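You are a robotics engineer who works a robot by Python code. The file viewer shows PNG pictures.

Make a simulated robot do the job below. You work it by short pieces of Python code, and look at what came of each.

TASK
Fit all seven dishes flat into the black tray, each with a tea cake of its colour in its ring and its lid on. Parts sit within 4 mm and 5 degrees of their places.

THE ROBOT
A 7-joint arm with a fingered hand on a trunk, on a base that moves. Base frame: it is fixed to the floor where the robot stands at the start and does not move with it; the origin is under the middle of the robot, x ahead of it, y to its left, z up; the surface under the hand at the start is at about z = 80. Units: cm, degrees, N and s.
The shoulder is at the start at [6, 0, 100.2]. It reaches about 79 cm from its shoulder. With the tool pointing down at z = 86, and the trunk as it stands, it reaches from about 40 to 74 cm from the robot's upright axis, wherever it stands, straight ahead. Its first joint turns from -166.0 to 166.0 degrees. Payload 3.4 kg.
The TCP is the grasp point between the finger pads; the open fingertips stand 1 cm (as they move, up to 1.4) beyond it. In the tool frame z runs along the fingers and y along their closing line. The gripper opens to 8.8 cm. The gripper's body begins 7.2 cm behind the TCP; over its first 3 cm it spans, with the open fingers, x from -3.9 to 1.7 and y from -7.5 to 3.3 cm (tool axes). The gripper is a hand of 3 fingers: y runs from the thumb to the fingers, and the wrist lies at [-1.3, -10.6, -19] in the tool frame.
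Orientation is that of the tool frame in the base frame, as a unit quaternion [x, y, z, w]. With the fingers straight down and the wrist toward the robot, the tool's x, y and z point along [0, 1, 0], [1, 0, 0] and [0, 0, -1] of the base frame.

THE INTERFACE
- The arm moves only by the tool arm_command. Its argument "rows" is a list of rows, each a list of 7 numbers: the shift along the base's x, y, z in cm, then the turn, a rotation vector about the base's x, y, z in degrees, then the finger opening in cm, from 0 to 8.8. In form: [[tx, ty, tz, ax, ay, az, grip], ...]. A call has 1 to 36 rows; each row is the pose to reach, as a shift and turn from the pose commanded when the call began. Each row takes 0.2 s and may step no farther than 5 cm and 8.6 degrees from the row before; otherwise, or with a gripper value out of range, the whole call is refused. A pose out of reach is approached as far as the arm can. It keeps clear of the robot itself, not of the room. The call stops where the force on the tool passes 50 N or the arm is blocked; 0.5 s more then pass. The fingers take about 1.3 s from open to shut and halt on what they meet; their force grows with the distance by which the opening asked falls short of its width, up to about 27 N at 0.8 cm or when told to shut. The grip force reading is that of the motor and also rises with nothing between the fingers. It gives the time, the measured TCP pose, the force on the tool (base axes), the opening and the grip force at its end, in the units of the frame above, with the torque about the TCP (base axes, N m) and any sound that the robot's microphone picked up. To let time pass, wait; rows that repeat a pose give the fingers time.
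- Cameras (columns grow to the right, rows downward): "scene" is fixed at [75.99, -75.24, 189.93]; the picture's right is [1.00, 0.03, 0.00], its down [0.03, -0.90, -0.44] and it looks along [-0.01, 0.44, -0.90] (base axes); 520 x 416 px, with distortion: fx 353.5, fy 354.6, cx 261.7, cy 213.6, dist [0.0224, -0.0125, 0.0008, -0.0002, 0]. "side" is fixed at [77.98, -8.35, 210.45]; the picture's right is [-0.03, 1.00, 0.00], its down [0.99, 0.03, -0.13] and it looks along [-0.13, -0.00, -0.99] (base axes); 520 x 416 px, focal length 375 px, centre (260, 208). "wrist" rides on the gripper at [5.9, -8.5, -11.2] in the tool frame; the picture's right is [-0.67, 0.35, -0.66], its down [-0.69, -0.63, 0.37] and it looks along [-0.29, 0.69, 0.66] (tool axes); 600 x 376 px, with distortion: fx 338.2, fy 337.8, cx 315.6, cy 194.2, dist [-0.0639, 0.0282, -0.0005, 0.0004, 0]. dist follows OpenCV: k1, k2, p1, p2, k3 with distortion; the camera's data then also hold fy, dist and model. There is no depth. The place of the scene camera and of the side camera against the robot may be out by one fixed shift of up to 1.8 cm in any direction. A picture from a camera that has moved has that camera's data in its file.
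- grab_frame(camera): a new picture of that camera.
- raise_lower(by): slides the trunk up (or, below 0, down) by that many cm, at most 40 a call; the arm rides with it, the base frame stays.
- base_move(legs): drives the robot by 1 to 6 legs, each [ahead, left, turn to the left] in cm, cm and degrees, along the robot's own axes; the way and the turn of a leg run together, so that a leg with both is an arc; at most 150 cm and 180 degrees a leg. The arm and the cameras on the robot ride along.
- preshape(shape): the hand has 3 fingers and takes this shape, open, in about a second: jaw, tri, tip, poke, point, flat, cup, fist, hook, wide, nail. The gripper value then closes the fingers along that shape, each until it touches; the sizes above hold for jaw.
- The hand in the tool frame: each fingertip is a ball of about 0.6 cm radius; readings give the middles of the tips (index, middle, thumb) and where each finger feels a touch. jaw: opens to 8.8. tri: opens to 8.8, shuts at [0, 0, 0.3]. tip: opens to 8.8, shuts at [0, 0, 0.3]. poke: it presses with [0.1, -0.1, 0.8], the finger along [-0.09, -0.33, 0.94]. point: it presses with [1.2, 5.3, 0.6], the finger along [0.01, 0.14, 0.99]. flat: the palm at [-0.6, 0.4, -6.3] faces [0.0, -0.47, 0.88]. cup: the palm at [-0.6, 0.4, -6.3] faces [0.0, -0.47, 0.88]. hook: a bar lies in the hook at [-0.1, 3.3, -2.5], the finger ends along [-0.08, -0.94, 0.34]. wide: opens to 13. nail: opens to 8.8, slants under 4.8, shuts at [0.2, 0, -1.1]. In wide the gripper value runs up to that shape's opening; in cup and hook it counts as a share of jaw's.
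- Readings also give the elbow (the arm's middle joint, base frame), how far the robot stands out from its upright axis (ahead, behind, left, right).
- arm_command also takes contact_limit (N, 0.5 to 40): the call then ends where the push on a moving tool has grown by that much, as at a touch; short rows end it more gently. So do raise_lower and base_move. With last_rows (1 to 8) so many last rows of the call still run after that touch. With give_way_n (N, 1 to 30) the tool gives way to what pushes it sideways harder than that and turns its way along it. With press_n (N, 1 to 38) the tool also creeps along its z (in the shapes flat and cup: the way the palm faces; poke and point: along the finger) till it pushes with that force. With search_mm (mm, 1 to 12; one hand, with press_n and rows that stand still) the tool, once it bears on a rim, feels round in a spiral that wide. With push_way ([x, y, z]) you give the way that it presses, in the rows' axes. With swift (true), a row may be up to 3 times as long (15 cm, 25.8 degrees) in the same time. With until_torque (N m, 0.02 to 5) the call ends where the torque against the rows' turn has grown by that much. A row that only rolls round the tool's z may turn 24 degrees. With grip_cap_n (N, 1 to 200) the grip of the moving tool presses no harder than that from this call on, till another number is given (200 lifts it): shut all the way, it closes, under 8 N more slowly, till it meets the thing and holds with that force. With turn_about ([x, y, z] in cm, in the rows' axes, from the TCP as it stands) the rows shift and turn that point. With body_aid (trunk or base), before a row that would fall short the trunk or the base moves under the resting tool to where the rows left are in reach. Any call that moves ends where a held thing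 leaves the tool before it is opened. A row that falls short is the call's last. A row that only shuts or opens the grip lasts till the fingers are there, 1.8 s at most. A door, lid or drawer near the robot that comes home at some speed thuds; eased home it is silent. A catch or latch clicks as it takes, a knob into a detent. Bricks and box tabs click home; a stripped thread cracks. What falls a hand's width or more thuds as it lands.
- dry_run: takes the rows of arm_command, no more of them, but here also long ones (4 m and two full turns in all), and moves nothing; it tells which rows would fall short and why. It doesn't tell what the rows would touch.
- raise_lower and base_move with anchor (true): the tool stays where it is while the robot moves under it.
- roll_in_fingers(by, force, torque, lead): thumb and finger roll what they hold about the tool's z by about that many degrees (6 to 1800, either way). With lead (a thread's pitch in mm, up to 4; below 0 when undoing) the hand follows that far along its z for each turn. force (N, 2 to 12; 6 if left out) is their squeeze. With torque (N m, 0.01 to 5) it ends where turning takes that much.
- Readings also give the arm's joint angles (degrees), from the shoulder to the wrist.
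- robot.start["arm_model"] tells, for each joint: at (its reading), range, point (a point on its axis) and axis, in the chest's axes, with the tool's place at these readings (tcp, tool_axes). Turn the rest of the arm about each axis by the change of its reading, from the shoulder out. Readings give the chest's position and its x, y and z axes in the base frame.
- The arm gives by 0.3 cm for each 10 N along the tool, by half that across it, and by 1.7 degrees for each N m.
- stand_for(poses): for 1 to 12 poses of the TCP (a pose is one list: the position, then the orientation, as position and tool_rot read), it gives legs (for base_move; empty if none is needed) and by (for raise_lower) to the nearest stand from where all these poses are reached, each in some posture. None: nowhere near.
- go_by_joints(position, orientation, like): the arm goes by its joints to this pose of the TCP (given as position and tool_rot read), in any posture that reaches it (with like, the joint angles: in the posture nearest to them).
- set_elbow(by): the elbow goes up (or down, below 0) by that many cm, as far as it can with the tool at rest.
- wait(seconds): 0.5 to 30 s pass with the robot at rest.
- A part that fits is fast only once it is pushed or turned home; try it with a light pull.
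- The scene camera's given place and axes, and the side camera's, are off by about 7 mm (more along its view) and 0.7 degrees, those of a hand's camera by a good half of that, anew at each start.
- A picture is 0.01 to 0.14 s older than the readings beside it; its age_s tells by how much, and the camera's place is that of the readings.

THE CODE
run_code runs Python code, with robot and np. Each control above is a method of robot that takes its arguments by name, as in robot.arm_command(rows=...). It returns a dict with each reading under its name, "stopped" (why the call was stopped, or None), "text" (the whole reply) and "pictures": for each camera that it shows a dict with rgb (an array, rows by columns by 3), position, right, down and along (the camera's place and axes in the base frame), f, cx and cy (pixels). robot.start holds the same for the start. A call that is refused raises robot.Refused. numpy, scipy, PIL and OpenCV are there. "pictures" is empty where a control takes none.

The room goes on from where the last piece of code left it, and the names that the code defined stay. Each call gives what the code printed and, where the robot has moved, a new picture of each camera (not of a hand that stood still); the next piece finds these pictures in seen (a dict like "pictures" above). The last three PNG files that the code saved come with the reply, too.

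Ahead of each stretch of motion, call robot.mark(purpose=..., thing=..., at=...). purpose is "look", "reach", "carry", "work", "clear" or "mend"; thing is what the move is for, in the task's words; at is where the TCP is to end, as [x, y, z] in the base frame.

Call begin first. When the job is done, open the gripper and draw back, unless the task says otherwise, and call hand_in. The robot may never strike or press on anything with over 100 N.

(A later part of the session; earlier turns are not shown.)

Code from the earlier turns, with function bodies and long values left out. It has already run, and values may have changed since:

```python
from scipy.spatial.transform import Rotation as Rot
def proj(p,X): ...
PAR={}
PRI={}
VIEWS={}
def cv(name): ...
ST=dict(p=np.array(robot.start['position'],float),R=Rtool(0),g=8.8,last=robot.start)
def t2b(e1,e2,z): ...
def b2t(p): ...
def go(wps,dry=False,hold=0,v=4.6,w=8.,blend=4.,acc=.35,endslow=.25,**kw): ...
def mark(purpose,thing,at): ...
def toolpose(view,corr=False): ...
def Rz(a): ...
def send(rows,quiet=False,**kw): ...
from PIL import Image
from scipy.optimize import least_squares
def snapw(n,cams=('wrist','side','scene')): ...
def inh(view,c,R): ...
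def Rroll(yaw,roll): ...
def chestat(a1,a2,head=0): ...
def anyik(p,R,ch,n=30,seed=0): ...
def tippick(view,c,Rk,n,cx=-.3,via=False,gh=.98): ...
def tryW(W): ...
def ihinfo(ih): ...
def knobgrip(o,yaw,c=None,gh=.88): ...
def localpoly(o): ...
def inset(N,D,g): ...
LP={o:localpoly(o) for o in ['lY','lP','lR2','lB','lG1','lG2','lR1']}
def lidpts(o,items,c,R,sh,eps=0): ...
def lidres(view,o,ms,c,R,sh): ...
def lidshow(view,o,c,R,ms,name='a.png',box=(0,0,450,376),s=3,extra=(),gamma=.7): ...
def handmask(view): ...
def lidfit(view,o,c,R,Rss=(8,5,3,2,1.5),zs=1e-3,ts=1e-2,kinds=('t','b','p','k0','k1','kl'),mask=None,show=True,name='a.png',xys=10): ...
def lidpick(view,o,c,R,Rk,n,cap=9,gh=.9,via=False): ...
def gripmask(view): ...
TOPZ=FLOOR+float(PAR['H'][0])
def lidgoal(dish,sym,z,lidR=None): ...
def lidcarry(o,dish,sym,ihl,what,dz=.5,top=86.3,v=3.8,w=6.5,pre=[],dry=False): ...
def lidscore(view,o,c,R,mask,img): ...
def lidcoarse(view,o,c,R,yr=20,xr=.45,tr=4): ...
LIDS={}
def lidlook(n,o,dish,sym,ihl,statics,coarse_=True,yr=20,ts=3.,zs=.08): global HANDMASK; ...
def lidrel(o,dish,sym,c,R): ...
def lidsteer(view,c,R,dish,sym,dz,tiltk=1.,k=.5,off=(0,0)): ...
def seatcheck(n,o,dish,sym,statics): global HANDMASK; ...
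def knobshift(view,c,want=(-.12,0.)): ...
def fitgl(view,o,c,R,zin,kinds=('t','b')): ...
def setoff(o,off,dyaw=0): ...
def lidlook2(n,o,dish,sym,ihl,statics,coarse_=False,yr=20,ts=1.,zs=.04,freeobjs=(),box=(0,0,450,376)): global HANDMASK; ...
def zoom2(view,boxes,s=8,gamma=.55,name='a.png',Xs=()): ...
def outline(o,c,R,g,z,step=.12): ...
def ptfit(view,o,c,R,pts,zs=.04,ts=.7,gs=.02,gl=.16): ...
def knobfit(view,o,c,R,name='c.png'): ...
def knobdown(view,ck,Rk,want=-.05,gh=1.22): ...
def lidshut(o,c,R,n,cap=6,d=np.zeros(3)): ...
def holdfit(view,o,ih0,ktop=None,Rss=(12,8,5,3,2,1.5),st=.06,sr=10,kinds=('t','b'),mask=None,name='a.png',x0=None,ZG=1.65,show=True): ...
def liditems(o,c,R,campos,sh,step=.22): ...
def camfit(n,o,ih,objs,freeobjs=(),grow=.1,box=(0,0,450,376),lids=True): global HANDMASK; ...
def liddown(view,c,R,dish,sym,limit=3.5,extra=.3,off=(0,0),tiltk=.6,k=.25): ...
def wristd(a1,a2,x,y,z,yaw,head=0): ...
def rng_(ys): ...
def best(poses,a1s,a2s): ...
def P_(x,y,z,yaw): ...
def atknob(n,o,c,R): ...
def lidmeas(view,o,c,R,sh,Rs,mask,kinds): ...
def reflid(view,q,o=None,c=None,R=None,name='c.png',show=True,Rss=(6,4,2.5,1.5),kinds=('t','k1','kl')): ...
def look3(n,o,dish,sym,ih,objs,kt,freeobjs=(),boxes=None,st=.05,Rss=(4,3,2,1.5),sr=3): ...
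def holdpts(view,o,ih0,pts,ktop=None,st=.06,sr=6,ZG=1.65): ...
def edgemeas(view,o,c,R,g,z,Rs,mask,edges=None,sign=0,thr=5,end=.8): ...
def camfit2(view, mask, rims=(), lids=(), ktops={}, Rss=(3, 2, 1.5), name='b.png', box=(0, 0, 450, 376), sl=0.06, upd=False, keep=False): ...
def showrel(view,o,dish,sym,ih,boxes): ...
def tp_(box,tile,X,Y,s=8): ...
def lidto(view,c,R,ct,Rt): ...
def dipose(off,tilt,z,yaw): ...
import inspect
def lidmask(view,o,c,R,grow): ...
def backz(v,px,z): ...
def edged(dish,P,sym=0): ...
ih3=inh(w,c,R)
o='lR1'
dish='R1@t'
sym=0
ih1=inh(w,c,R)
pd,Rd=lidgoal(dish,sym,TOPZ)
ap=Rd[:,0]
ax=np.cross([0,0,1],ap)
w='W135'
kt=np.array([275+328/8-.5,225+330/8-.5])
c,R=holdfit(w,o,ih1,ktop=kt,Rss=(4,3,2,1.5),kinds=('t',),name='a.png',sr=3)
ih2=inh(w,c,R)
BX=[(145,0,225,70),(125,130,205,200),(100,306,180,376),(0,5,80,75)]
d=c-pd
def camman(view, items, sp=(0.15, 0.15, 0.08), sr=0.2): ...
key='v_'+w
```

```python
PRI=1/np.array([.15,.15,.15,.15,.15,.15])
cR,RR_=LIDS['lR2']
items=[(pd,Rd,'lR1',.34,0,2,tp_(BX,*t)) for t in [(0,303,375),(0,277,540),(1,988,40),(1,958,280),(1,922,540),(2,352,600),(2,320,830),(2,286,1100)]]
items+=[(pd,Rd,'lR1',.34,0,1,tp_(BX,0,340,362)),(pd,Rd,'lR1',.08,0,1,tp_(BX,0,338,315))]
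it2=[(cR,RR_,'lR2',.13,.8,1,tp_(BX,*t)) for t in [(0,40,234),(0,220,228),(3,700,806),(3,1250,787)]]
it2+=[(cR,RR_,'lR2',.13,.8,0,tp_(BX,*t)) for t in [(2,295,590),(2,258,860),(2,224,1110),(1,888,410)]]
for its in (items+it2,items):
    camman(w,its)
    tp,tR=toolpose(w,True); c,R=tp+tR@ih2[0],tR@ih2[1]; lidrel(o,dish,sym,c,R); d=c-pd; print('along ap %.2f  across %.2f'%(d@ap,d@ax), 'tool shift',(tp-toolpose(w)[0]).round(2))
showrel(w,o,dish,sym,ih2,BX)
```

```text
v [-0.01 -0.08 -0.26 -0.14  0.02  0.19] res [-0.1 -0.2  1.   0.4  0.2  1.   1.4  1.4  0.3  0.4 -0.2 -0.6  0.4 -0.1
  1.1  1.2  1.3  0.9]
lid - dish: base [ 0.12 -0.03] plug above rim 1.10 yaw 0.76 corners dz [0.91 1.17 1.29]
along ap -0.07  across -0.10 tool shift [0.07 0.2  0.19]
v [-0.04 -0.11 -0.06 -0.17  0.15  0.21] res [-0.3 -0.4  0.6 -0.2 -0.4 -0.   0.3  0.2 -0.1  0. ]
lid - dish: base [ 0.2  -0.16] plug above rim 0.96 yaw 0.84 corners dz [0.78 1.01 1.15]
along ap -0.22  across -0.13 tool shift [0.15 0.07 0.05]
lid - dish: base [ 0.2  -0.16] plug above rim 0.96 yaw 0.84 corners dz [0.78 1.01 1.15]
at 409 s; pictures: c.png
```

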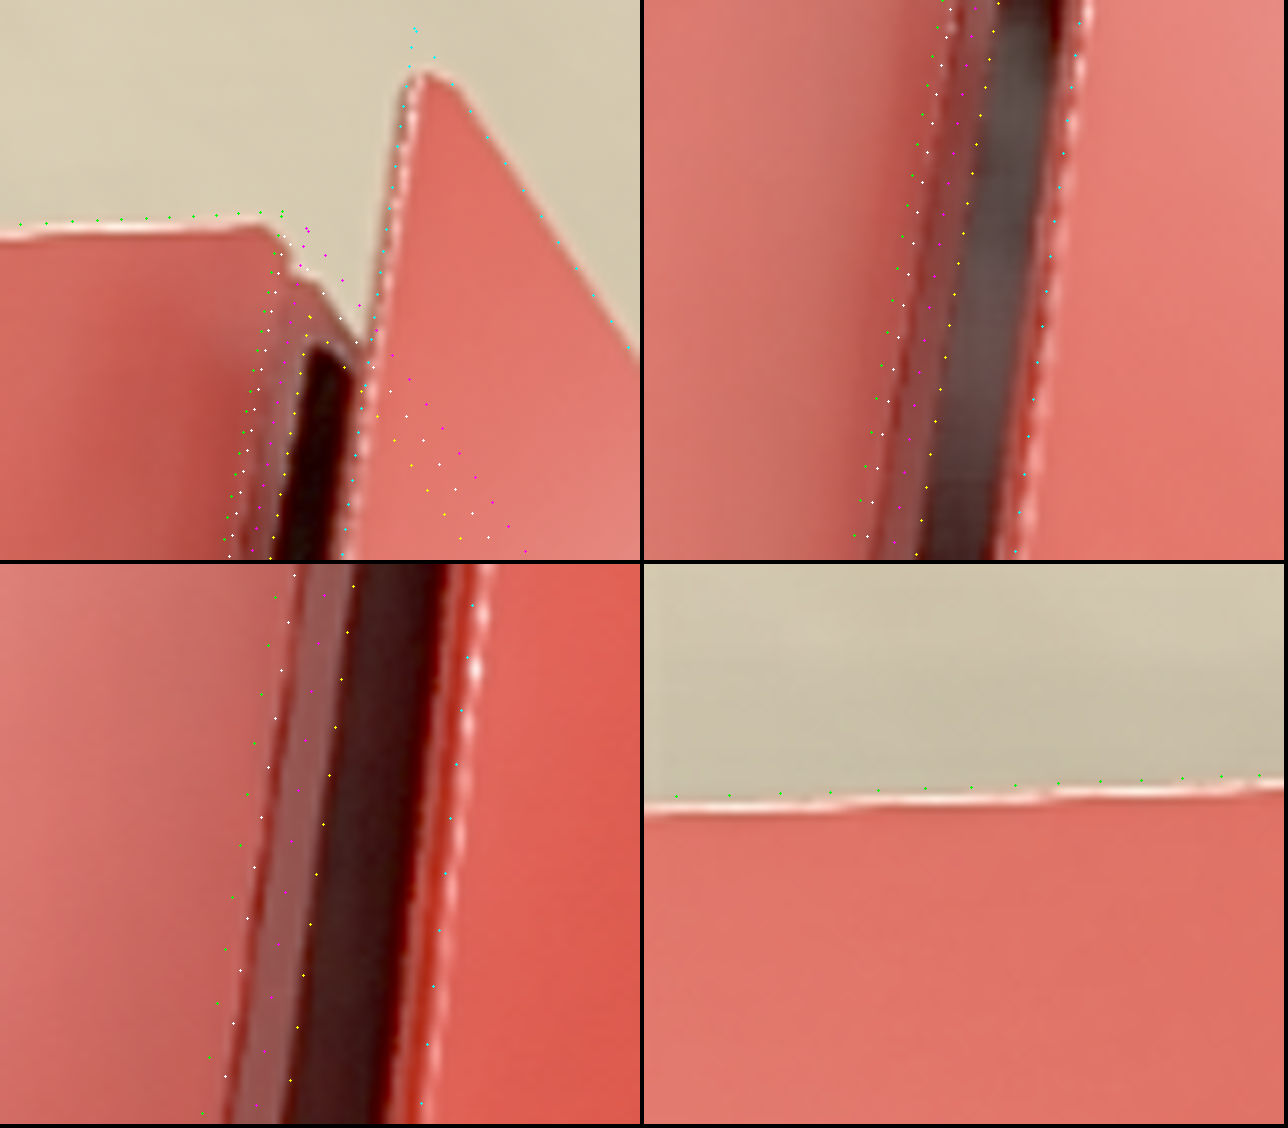

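```python
err=np.array(ST['last']['position'])-ST['p']; print(err)
rows=[]
for (off,tl,z) in [(.35,2.4,.75),(.35,3,.4),(.35,3,.02)]:
    ct,Rt=dipose(off,tl,z,0); s,rv=lidto(w,c,R,ct,Rt); rows.append(list(s+.4*err)+list(rv)+[0])
rows.append(rows[-1])
print(np.round(rows,2))
r=send(rows,contact_limit=3)
snapw('136'); w='W136'
c,R=holdfit(w,o,ih2,ktop=kt,Rss=(4,3,2,1.5),kinds=('t',),name='a.png',sr=3)
ih3=inh(w,c,R)
BX=[(150,0,230,70),(125,130,205,200),(105,306,185,376),(275,225,355,295)]
PAR['v_'+w][:]=PAR['v_W135']
showrel(w,o,dish,sym,ih3,BX)
zoom2(w,BX,name='b.png',gamma=.45)
```

```text
[ 0.07235076  0.05514657 -0.01037029]
[[-0.04 -0.11 -0.21 -1.08 -0.11 -0.85  0.  ]
 [-0.05 -0.09 -0.56 -1.64 -0.33 -0.85  0.  ]
 [-0.05 -0.09 -0.94 -1.64 -0.33 -0.85  0.  ]
 [-0.05 -0.09 -0.94 -1.64 -0.33 -0.85  0.  ]]
t 409.8 pos [61.23, -21.65, 86.38] F [-0.8, 0.2, -1.2] T [0.02, -0.03, -0.01] w 0.8 gf 7.1 tips [[0.57, 1.0, 0.42], [-0.86, 0.94, 0.33], [0.08, -1.24, 0.24]] q [20.9, 44.4, -36.1, 116.4, 9.6, -10.4, 25.0] trunk 0.1 err [ 0.05  0.05 -0.03] [ 0.3  0.1 -0.2]
    None {'touch': [[0.28, 0.69, 0.41], [-0.75, 0.58, 0.27], [0.05, -0.78, 0.38]]}
Traceback (most recent call last):
  File "code224", line 8, in <module>
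    snapw('136'); w='W136'
    ~~~~~^^^^^^^
  File "code84", line 5, in snapw
    _snapw(n,cams); VIEWS['W'+n]['tips']=np.array(ST['last']['fingertips'])
    ~~~~~~^^^^^^^^
  File "code31", line 7, in snapw
    snap(n,cams,6); PRI['v_W'+n]=(np.zeros(6),np.array([.12]*3+[.1]*3))
    ~~~~^^^^^^^^^^
IndexError: only integers, slices (`:`), ellipsis (`...`), numpy.newaxis (`None`) and integer or boolean arrays are valid indices
at 410 s; pictures: scene, wrist, side
```

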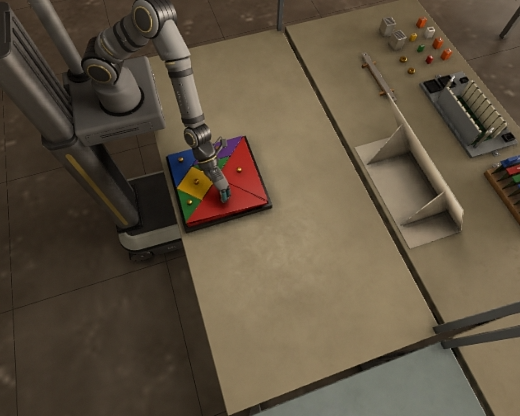

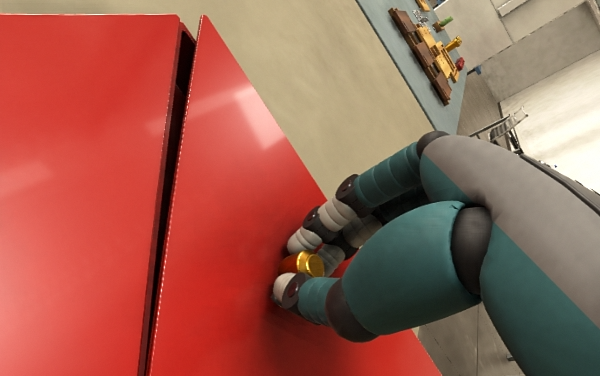

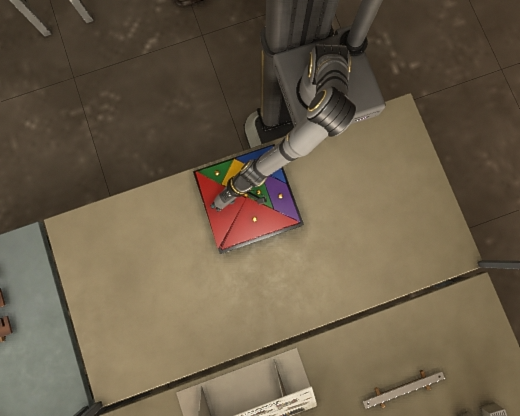

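```python
PRW=PRI.copy(); PRI={}
for k in PAR:
    if k.startswith('v_W'): PRI[k]=(np.zeros(6),np.array([.12]*3+[.1]*3))
def camman(view,items,x0=np.zeros(6)):
    key='v_'+view
    def res(x):
        PAR[key][:]=x; v=cv(view); out=[]
        for (cc,RR,oo,g,z,e,px) in items:
            N,D=LP[oo]; V=inset(N,D,g); n=len(V)
            X=cc+np.array([np.r_[V[e]*(1-t)+V[(e+1)%n]*t,z] for t in np.linspace(-.03,1.03,200)])@RR.T
            ang=np.arccos(((X-np.array(v['position']))@np.array(v['along']))/np.linalg.norm(X-np.array(v['position']),axis=1))
            C=proj(v,X[ang<1.]); q=np.array(px[:2]); k=min(np.linalg.norm(C-q,axis=1).argmin(),len(C)-2); t=C[k+1]-C[k]; t/=np.linalg.norm(t)
            out.append(t[0]*(q[1]-C[k][1])-t[1]*(q[0]-C[k][0]))
        return np.array(out)
    sol=least_squares(lambda x: np.r_[res(x)/.5,(x-x0)*PRW],np.zeros(6),x_scale=.1); r=res(sol.x); print('v',sol.x.round(2),'res',r.round(1)); return sol.x
snapw('136'); w='W136'
zoom2(w,[(275,225,355,295)],name='d.png')
c,R=holdfit(w,o,ih2,ktop=kt+[-.8,-.3],Rss=(8,6,4,3,2,1.5),kinds=('t',),name='a.png',sr=3)
ih3=inh(w,c,R)
BX=[(150,0,230,70),(125,130,205,200),(105,306,185,376),(275,225,355,295)]
PAR['v_'+w][:]=PAR['v_W135']
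showrel(w,o,dish,sym,ih3,BX)
zoom2(w,BX,name='b.png',gamma=.45)
```

```text
shift [0.01 0.   0.03] turn(tool) [ 0.9 -0.4  1.7] sd [0.01 0.02 0.03 0.18 0.13 0.11] lean [-0.7  2.3] med 0.16 in tool [ 0.01 -0.08  1.92] 139
lid - dish: base [ 0.23 -0.41] plug above rim -0.04 yaw -2.11 corners dz [-0.35  0.21  0.14]
at 410 s; pictures: a.png, c.png, b.png
```

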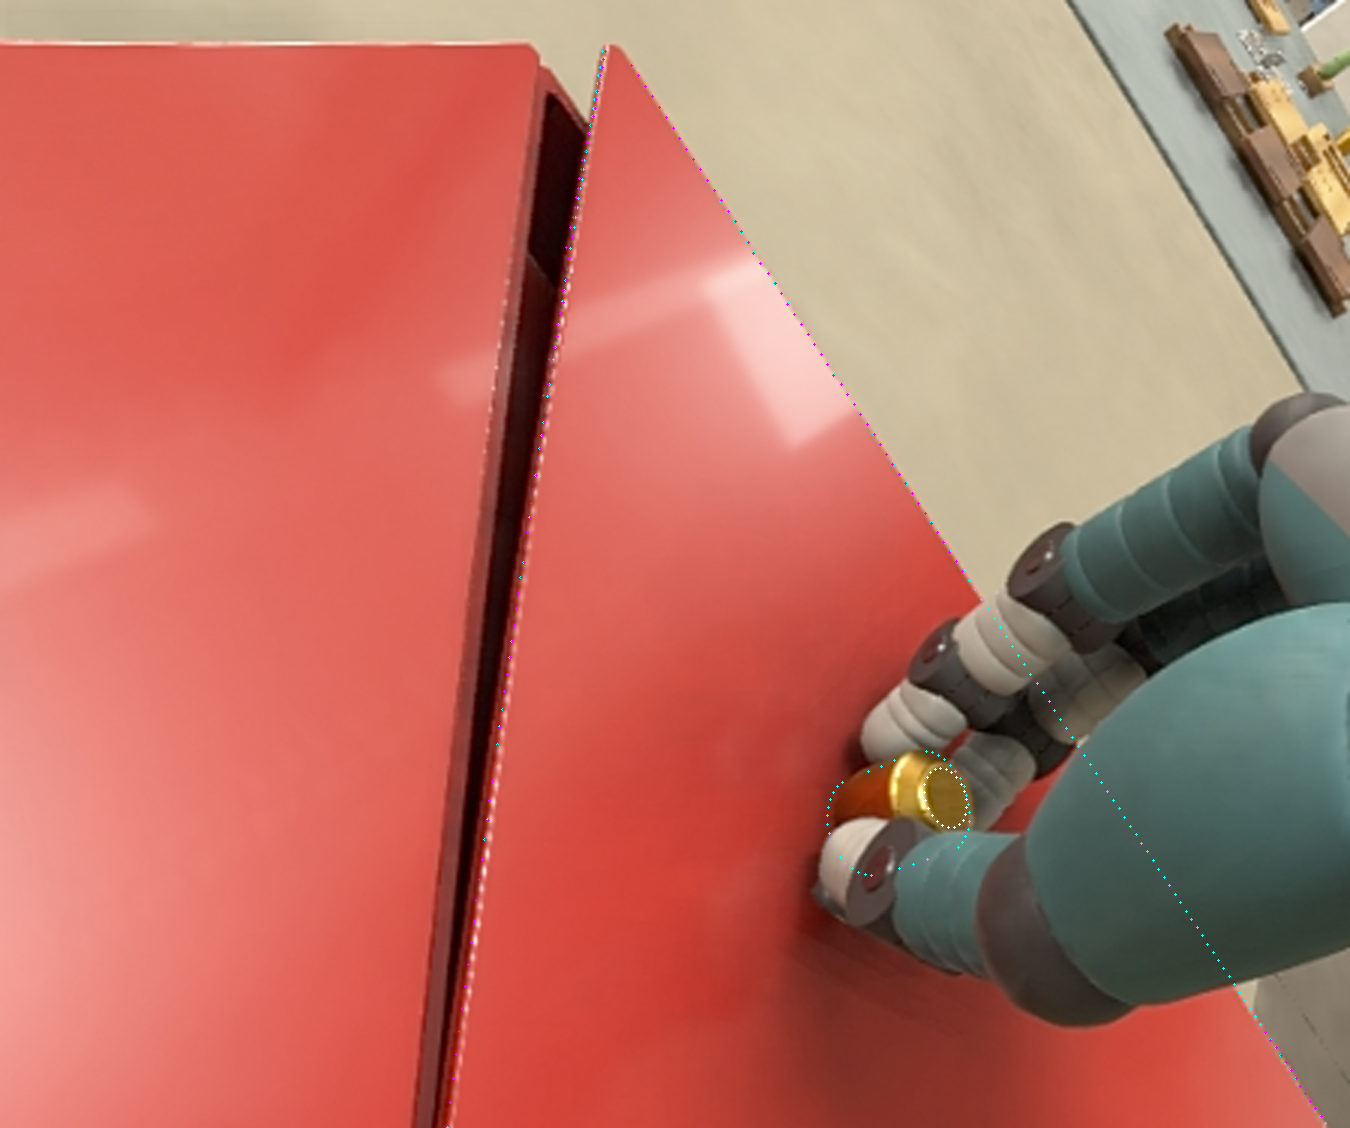

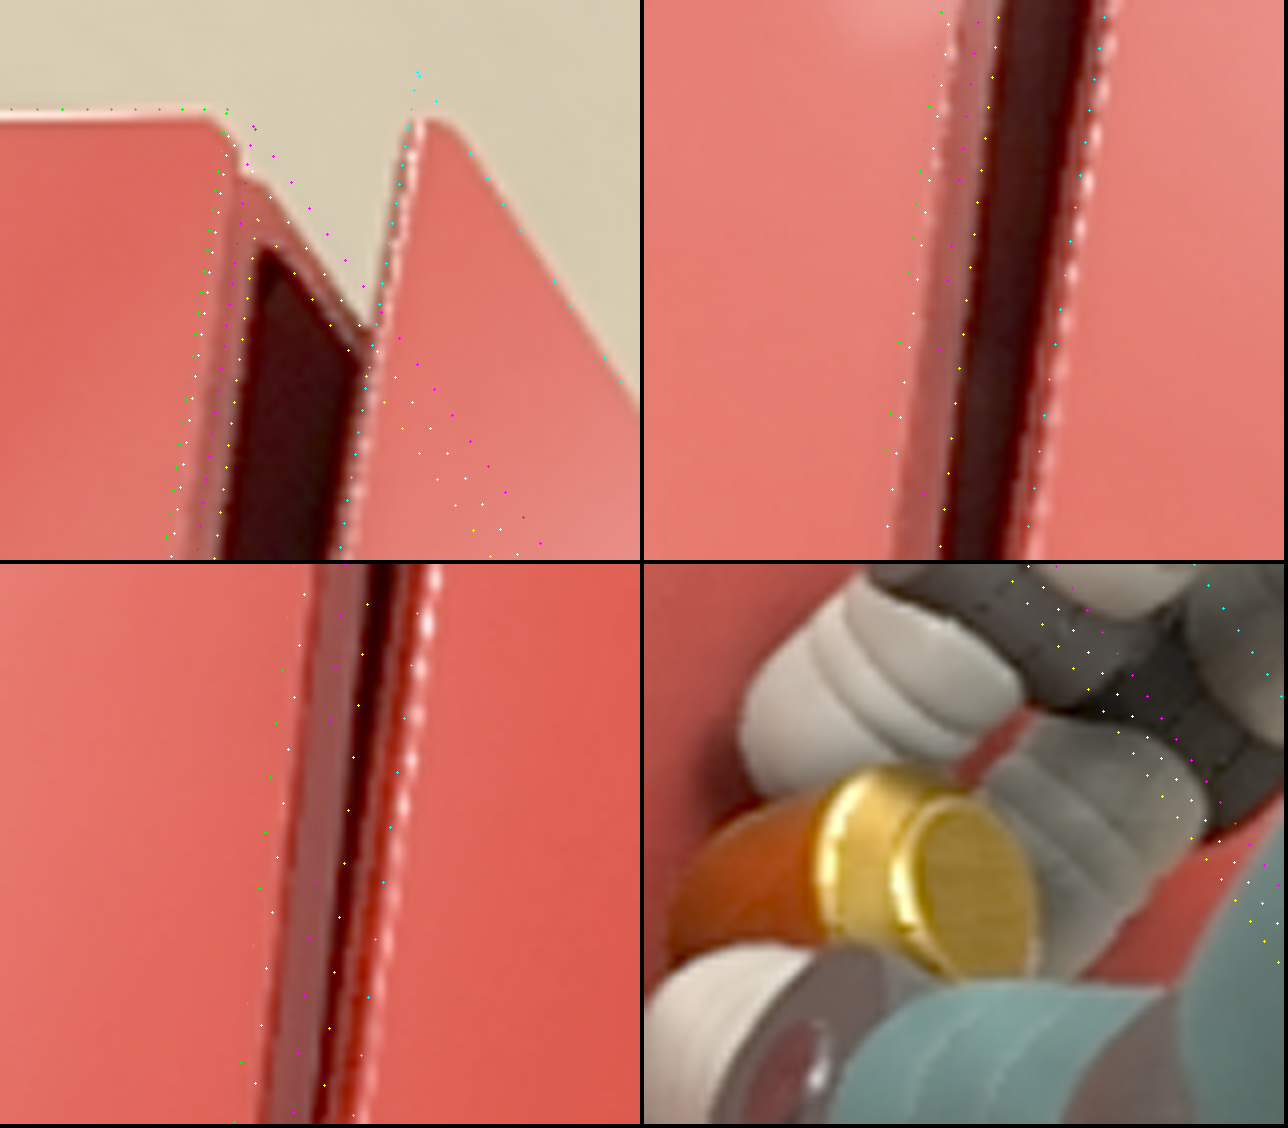

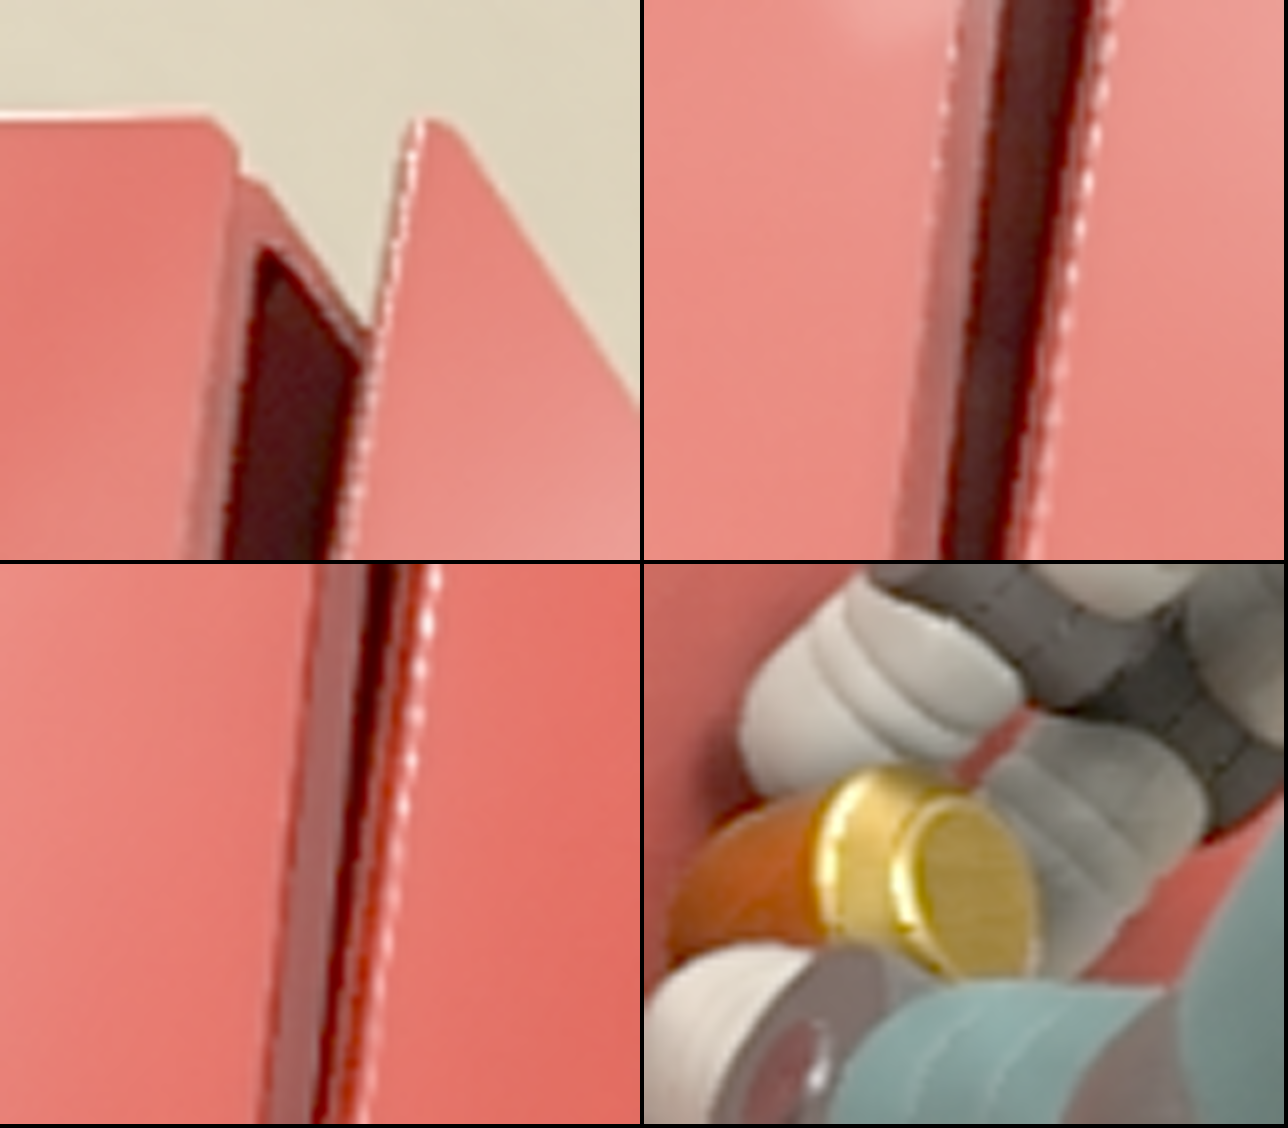

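```python
items=[(pd,Rd,'lR1',.34,0,2,tp_(BX,*t)) for t in [(0,254,275),(0,224,540),(1,998,30),(1,970,270),(1,941,540),(2,366,600),(2,345,830),(2,311,1100)]]
items+=[(pd,Rd,'lR1',.34,0,1,tp_(BX,0,290,266)),(pd,Rd,'lR1',.34,0,1,tp_(BX,0,350,343)),(pd,Rd,'lR1',.08,0,1,tp_(BX,0,285,210)),(pd,Rd,'lR1',.08,0,1,tp_(BX,0,355,308))]
camman(w,items,PAR['v_W135'].copy())
tp,tR=toolpose(w,True); c,R=tp+tR@ih3[0],tR@ih3[1]; lidrel(o,dish,sym,c,R); d=c-pd; print('along ap %.2f  across %.2f'%(d@ap,d@ax))
err=np.array(ST['last']['position'])-ST['p']; print(err)
rows=[]
for (off,tl,z,yw) in [(.35,2.7,-.03,-.8),(.2,2.7,-.03,0),(.05,2.7,-.04,0),(-.08,2.7,-.05,0),(-.08,1.8,-.22,0),(-.06,.8,-.45,0),(-.03,0,-.65,0),(-.03,0,-.85,0)]:
    ct,Rt=dipose(off,tl,z,yw); s,rv=lidto(w,c,R,ct,Rt); rows.append(list(s+err*.5)+list(rv)+[0])
rows.append(rows[-1])
print(np.round(rows,2))
r=send(rows,contact_limit=4)
snapw('137'); w='W137'
zoom2(w,BX,name='b.png',gamma=.45)
```

```text
v [-0.02 -0.1  -0.05 -0.23  0.23  0.35] res [ 0.1 -0.5  0.1  0.1 -0.1 -0.2 -0.3  0.7 -0.5  0.2  0.   0.3]
lid - dish: base [ 0.24 -0.43] plug above rim -0.05 yaw -1.95 corners dz [-0.35  0.21  0.12]
along ap -0.48  across -0.06
[ 0.05347128  0.04875063 -0.02676233]
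[[-0.1   0.13  0.   -0.29 -0.35  1.16  0.  ]
 [-0.15  0.28  0.   -0.3  -0.32  1.96  0.  ]
 [-0.21  0.41 -0.01 -0.3  -0.32  1.96  0.  ]
 [-0.25  0.54 -0.02 -0.3  -0.32  1.96  0.  ]
 [-0.24  0.51 -0.18  0.55 -0.01  1.96  0.  ]
 [-0.22  0.46 -0.41  1.48  0.34  1.95  0.  ]
 [-0.2   0.41 -0.61  2.23  0.62  1.95  0.  ]
 [-0.2   0.41 -0.81  2.23  0.62  1.95  0.  ]
 [-0.2   0.41 -0.81  2.23  0.62  1.95  0.  ]]
t 412.4 pos [61.03, -21.41, 85.81] F [-0.6, 0.2, -0.6] T [0.02, -0.02, 0.0] w 0.77 gf 7.0 tips [[0.59, 0.86, 0.38], [-0.86, 0.94, 0.33], [0.08, -1.24, 0.24]] q [26.3, 42.5, -31.4, 116.4, 5.0, -10.1, 24.4] trunk -0.1 err [ 0.06 -0.12  0.21] [0.1 0.1 0.1]
    stopped in row 9: the force on the tool changed by as much as was asked; the commanded pose now lies on the row's line, as far along as the tool got {'touch': [[0.3, 0.75, 0.41], [-0.65, 0.57, 0.3], [-0.05, -0.77, 0.28]]}
at 412 s; pictures: scene, wrist, side, b.png
```

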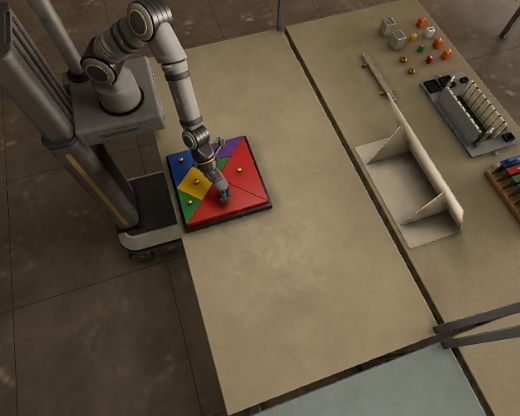

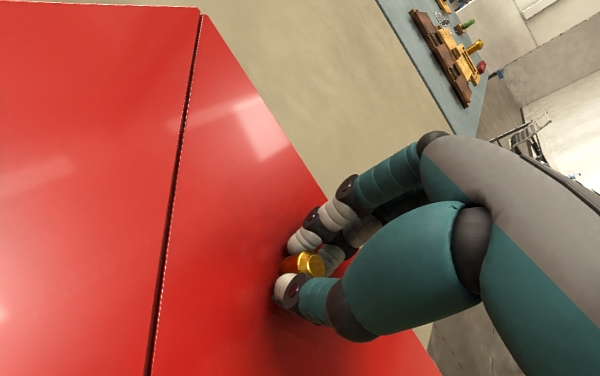

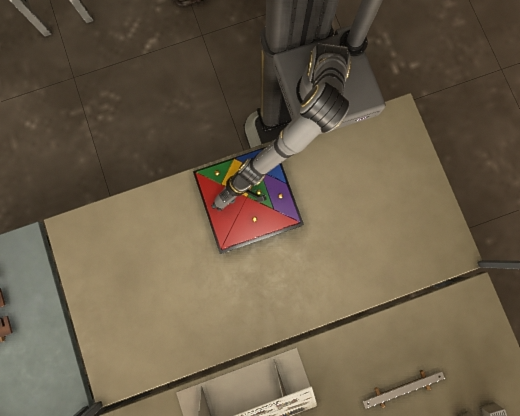

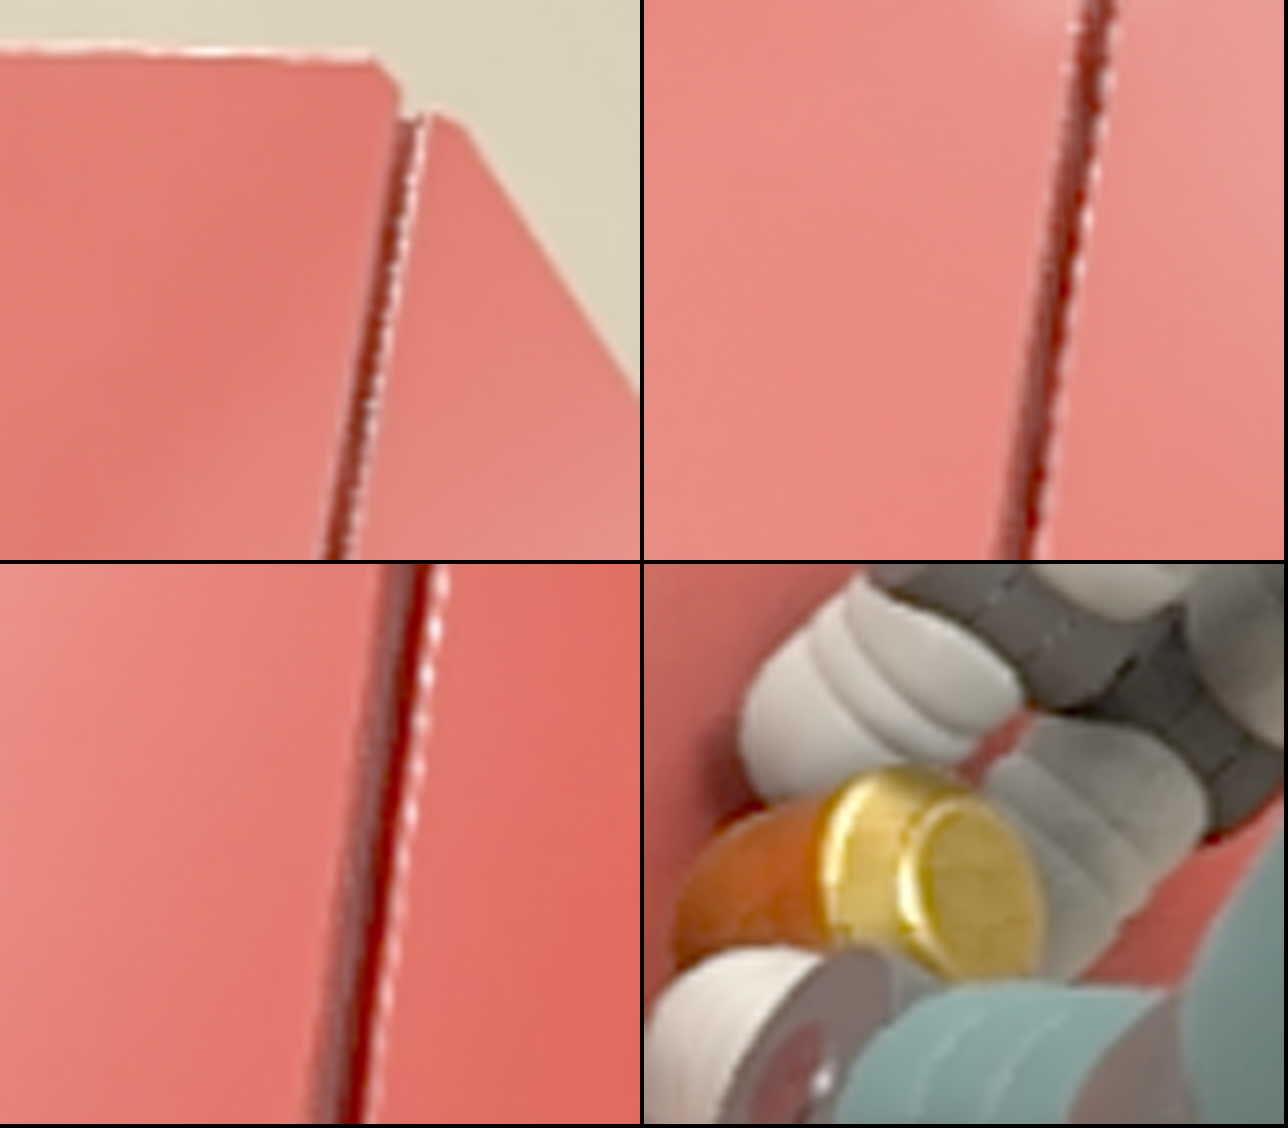

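```python
kt=np.array(tp_(BX,3,978,894))
c,R=holdfit(w,o,ih3,ktop=kt,Rss=(3,2,1.5),kinds=('t',),name='a.png',sr=3)
ih4=inh(w,c,R)
PAR['v_'+w][:]=PAR['v_W136']
showrel(w,o,dish,sym,ih4,BX)
tp,tR=toolpose(w,True); c,R=tp+tR@ih4[0],tR@ih4[1]; d=c-pd; print('along ap %.2f  across %.2f'%(d@ap,d@ax))
for cam,box in (('scene',(160,125,280,240)),):
    pass
print([k for k in VIEWS if k.endswith('137')])
```

```text
shift [-0.02 -0.01 -0.06] turn(tool) [0.1 0.1 0.1] sd [0.02 0.02 0.03 0.19 0.13 0.09] lean [-0.1  0.1] med 0.14 in tool [-0.01 -0.1   1.86] 139
lid - dish: base [-0.02  0.1 ] plug above rim -0.53 yaw 0.28 corners dz [-0.54 -0.51 -0.53]
along ap 0.10  across -0.02
['W137', 'S137', 'C137']
at 412 s; pictures: a.png, c.png
```

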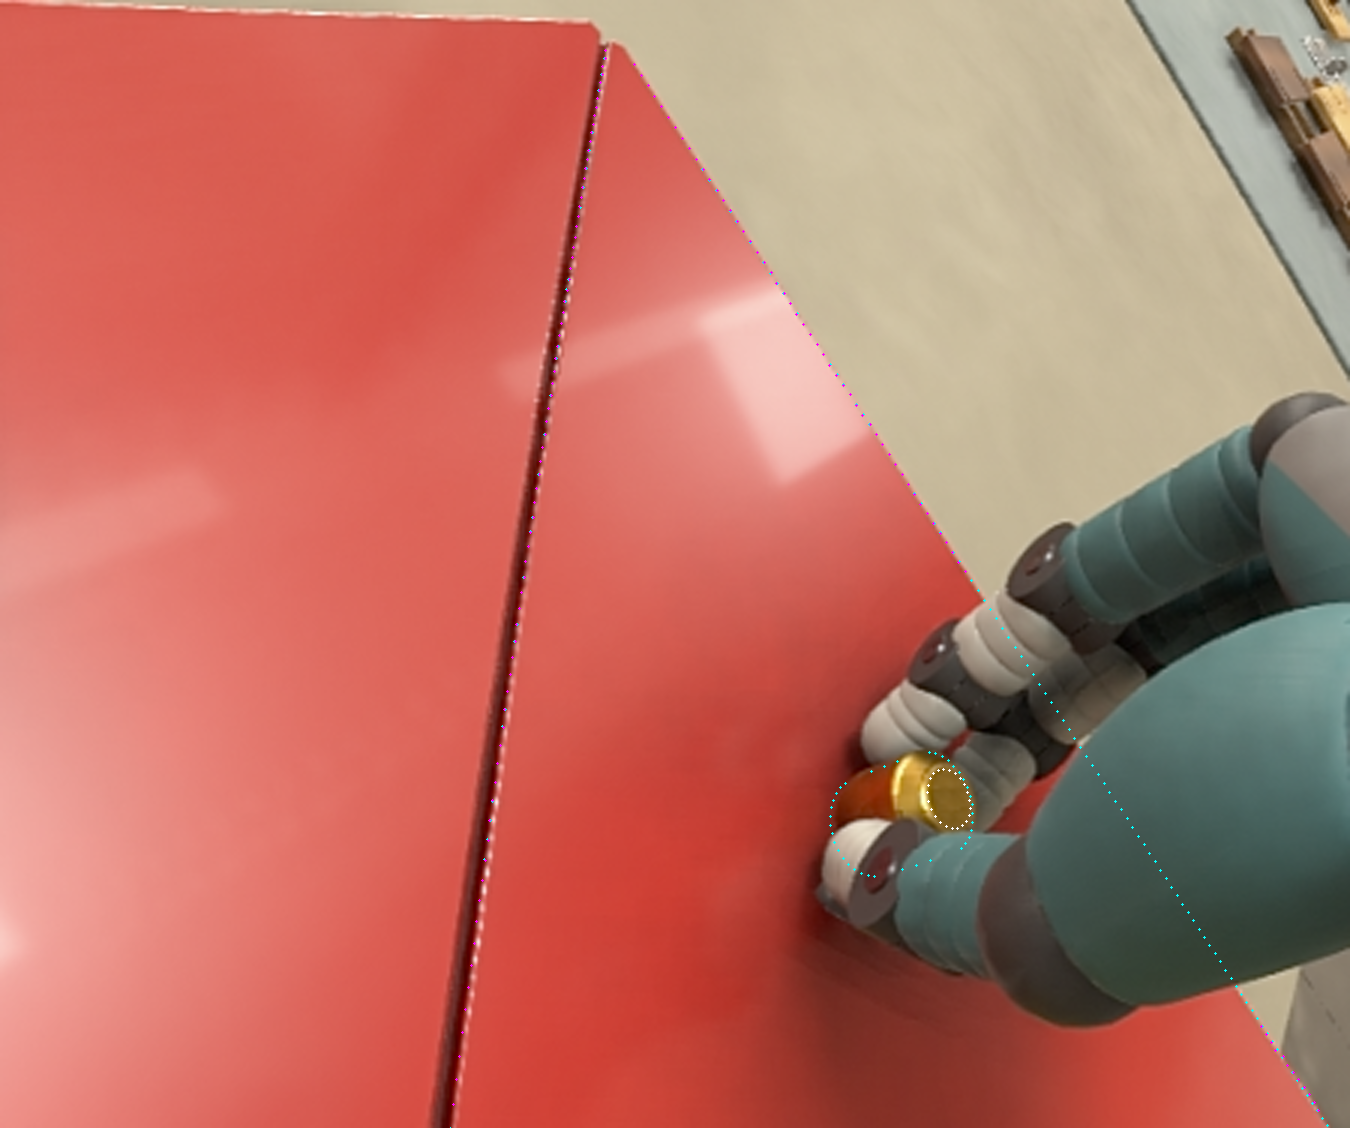

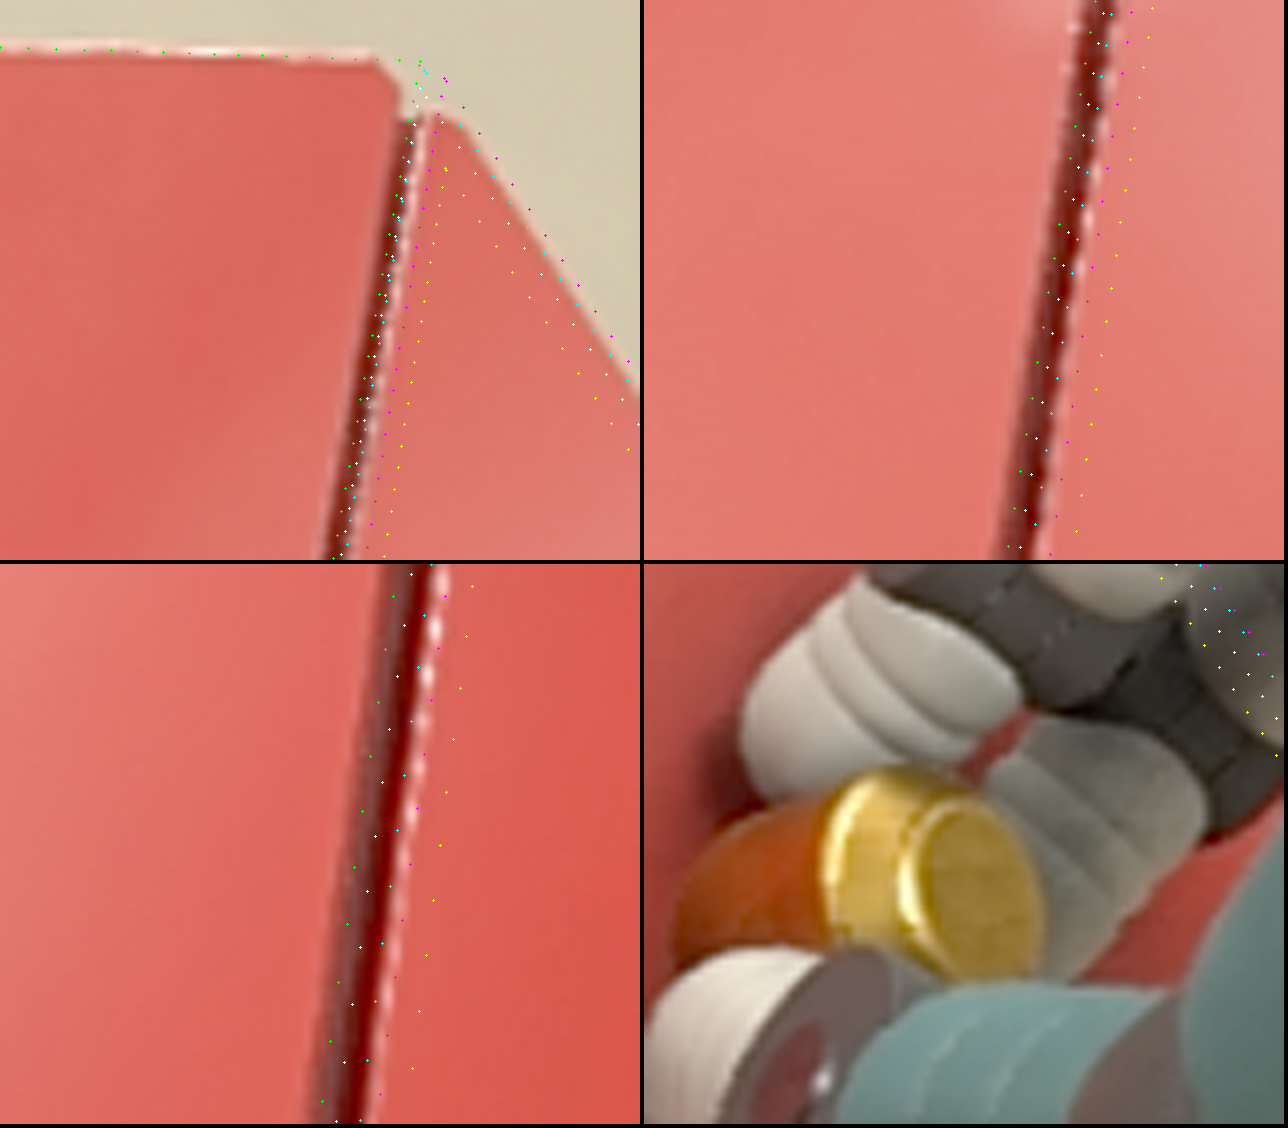

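```python
LIDS['lR1']=(np.r_[c[:2],TOPZ-.55],Rz(.28)@Rd)
v0=cv('W137'); tp0,tR0=toolpose('W137',True)
def seeat(p,R,X):
    Xl=(X-p)@R; return proj(v0,tp0+Xl@tR0.T), np.arccos(((tp0+Xl@tR0.T-np.array(v0['position']))@np.array(v0['along']))/np.linalg.norm(tp0+Xl@tR0.T-np.array(v0['position']),axis=1))
G=np.array([t2b(a,b,84.7) for a in np.linspace(-15,15,7) for b in np.linspace(-15,15,7)])
gm=gripmask('W132')
res=[]
for a in range(-6,20,3):
  for b in range(0,30,3):
    for z in (98,102,106,110):
      for yaw in (-70,-80,-90,-100):
        p=t2b(a,b,z); R_=Rroll(yaw,0); q,ang=seeat(p,R_,G)
        ok=(ang<1)&(q[:,0]>3)&(q[:,0]<596)&(q[:,1]>3)&(q[:,1]<372)
        qi=np.clip(q,[0,0],[599,375]).astype(int); ok&=~gm[qi[:,1],qi[:,0]]
        wd=wristd(-29,32.7,a,b,z,yaw)
        if wd>=28: res.append((ok.sum(),-z,a,b,yaw,round(wd,1)))
res.sort(reverse=True); print(res[:25]); print(ST['last']['chest position'])
```

```text
[(np.int64(45), -110, 0, 27, -100, np.float64(29.7)), (np.int64(45), -110, 0, 24, -100, np.float64(29.4)), (np.int64(44), -110, 0, 21, -100, np.float64(29.3)), (np.int64(44), -110, 0, 18, -100, np.float64(29.6)), (np.int64(43), -110, 0, 15, -100, np.float64(30.1)), (np.int64(42), -110, 3, 27, -100, np.float64(32.2)), (np.int64(42), -110, 3, 24, -100, np.float64(31.8)), (np.int64(41), -106, 3, 27, -100, np.float64(30.2)), (np.int64(41), -106, 0, 15, -100, np.float64(28.0)), (np.int64(41), -110, 3, 18, -100, np.float64(32.0)), (np.int64(41), -110, -3, 12, -100, np.float64(28.8)), (np.int64(40), -110, 3, 21, -100, np.float64(31.8)), (np.int64(40), -110, 0, 27, -90, np.float64(28.3)), (np.int64(40), -110, 0, 18, -90, np.float64(28.1)), (np.int64(39), -102, 3, 27, -100, np.float64(28.6)), (np.int64(39), -106, 3, 24, -100, np.float64(29.8)), (np.int64(39), -106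, 3, 18, -100, np.float64(30.0)), (np.int64(39), -110, 6, 27, -100, np.float64(34.7)), (np.int64(39), -110, 3, 15, -100, np.float64(32.5)), (np.int64(39), -110, 0, 15, -90, np.float64(28.7)), (np.int64(38), -102, 3, 24, -100, np.float64(28.2)), (np.int64(38), -106, 6, 27, -100, np.float64(32.8)), (np.int64(38), -106, 3, 21, -100, np.float64(29.8)), (np.int64(38), -110, 6, 18, -100, np.float64(34.5)), (np.int64(38), -110, 6, 15, -100, np.float64(35.0))]
[19.27, 6.44, 111.84]
at 412 s; pictures: none, as the robot has not moved
```

```python
pe=t2b(3,21,108); Re=Rroll(-93,0)
mark('clear','lid of a large red dish',pe)
r=send([[0,0,0,0,0,0,2.8]])
p0,R0=ST['p'].copy(),ST['R'].copy()
W=[(np.r_[p0[:2],92],R0,3.2,3),(pe,Re,6)]
rows=go(W,dry=True); t=robot.dry_run(rows=rows)['text']; print(len(rows),t[:60]); assert 'every row' in t
r=go(W,hold=1)
snapw('138'); w='W138'
Image.fromarray(np.clip(255*(VIEWS[w]['rgb']/255)**.7,0,255).astype(np.uint8)).resize((1500,940),Image.BICUBIC).save('a.png')
```

```text
t 414.1 pos [61.03, -21.43, 85.78] F [0.32, -0.32, 0.9] T [0.06, 0.01, 0.0] w 3.12 gf 0.0 tips [[0.49, 2.02, 0.37], [-1.0, 2.04, 0.43], [0.0, -2.4, 0.2]] q [26.3, 42.6, -31.4, 116.3, 5.0, -10.1, 24.4] trunk -0.1 err [ 0.06 -0.14  0.18] [0.1 0.1 0.1]
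    None {'touch': [None, None, [0.28, -2.78, 1.05]]}
12 every row is in reach
12 every row is in reach
fingertips at the last pose, as now be
t 417.8 pos [53.7, 6.95, 108.28] F [0.0, 0.8, -0.1] T [0.01, 0.03, 0.01] w 5.94 gf 0.0 tips [[0.59, 3.58, 0.35], [-0.95, 3.48, 0.23], [0.0, -3.6, 0.3]] q [-91.2, 54.4, -117.5, 131.7, 17.0, 59.6, 54.3] trunk -0.1 err [0.28 0.01 0.28] [0.1 0.4 0.1]
at 418 s; pictures: scene, wrist, side, a.png
```

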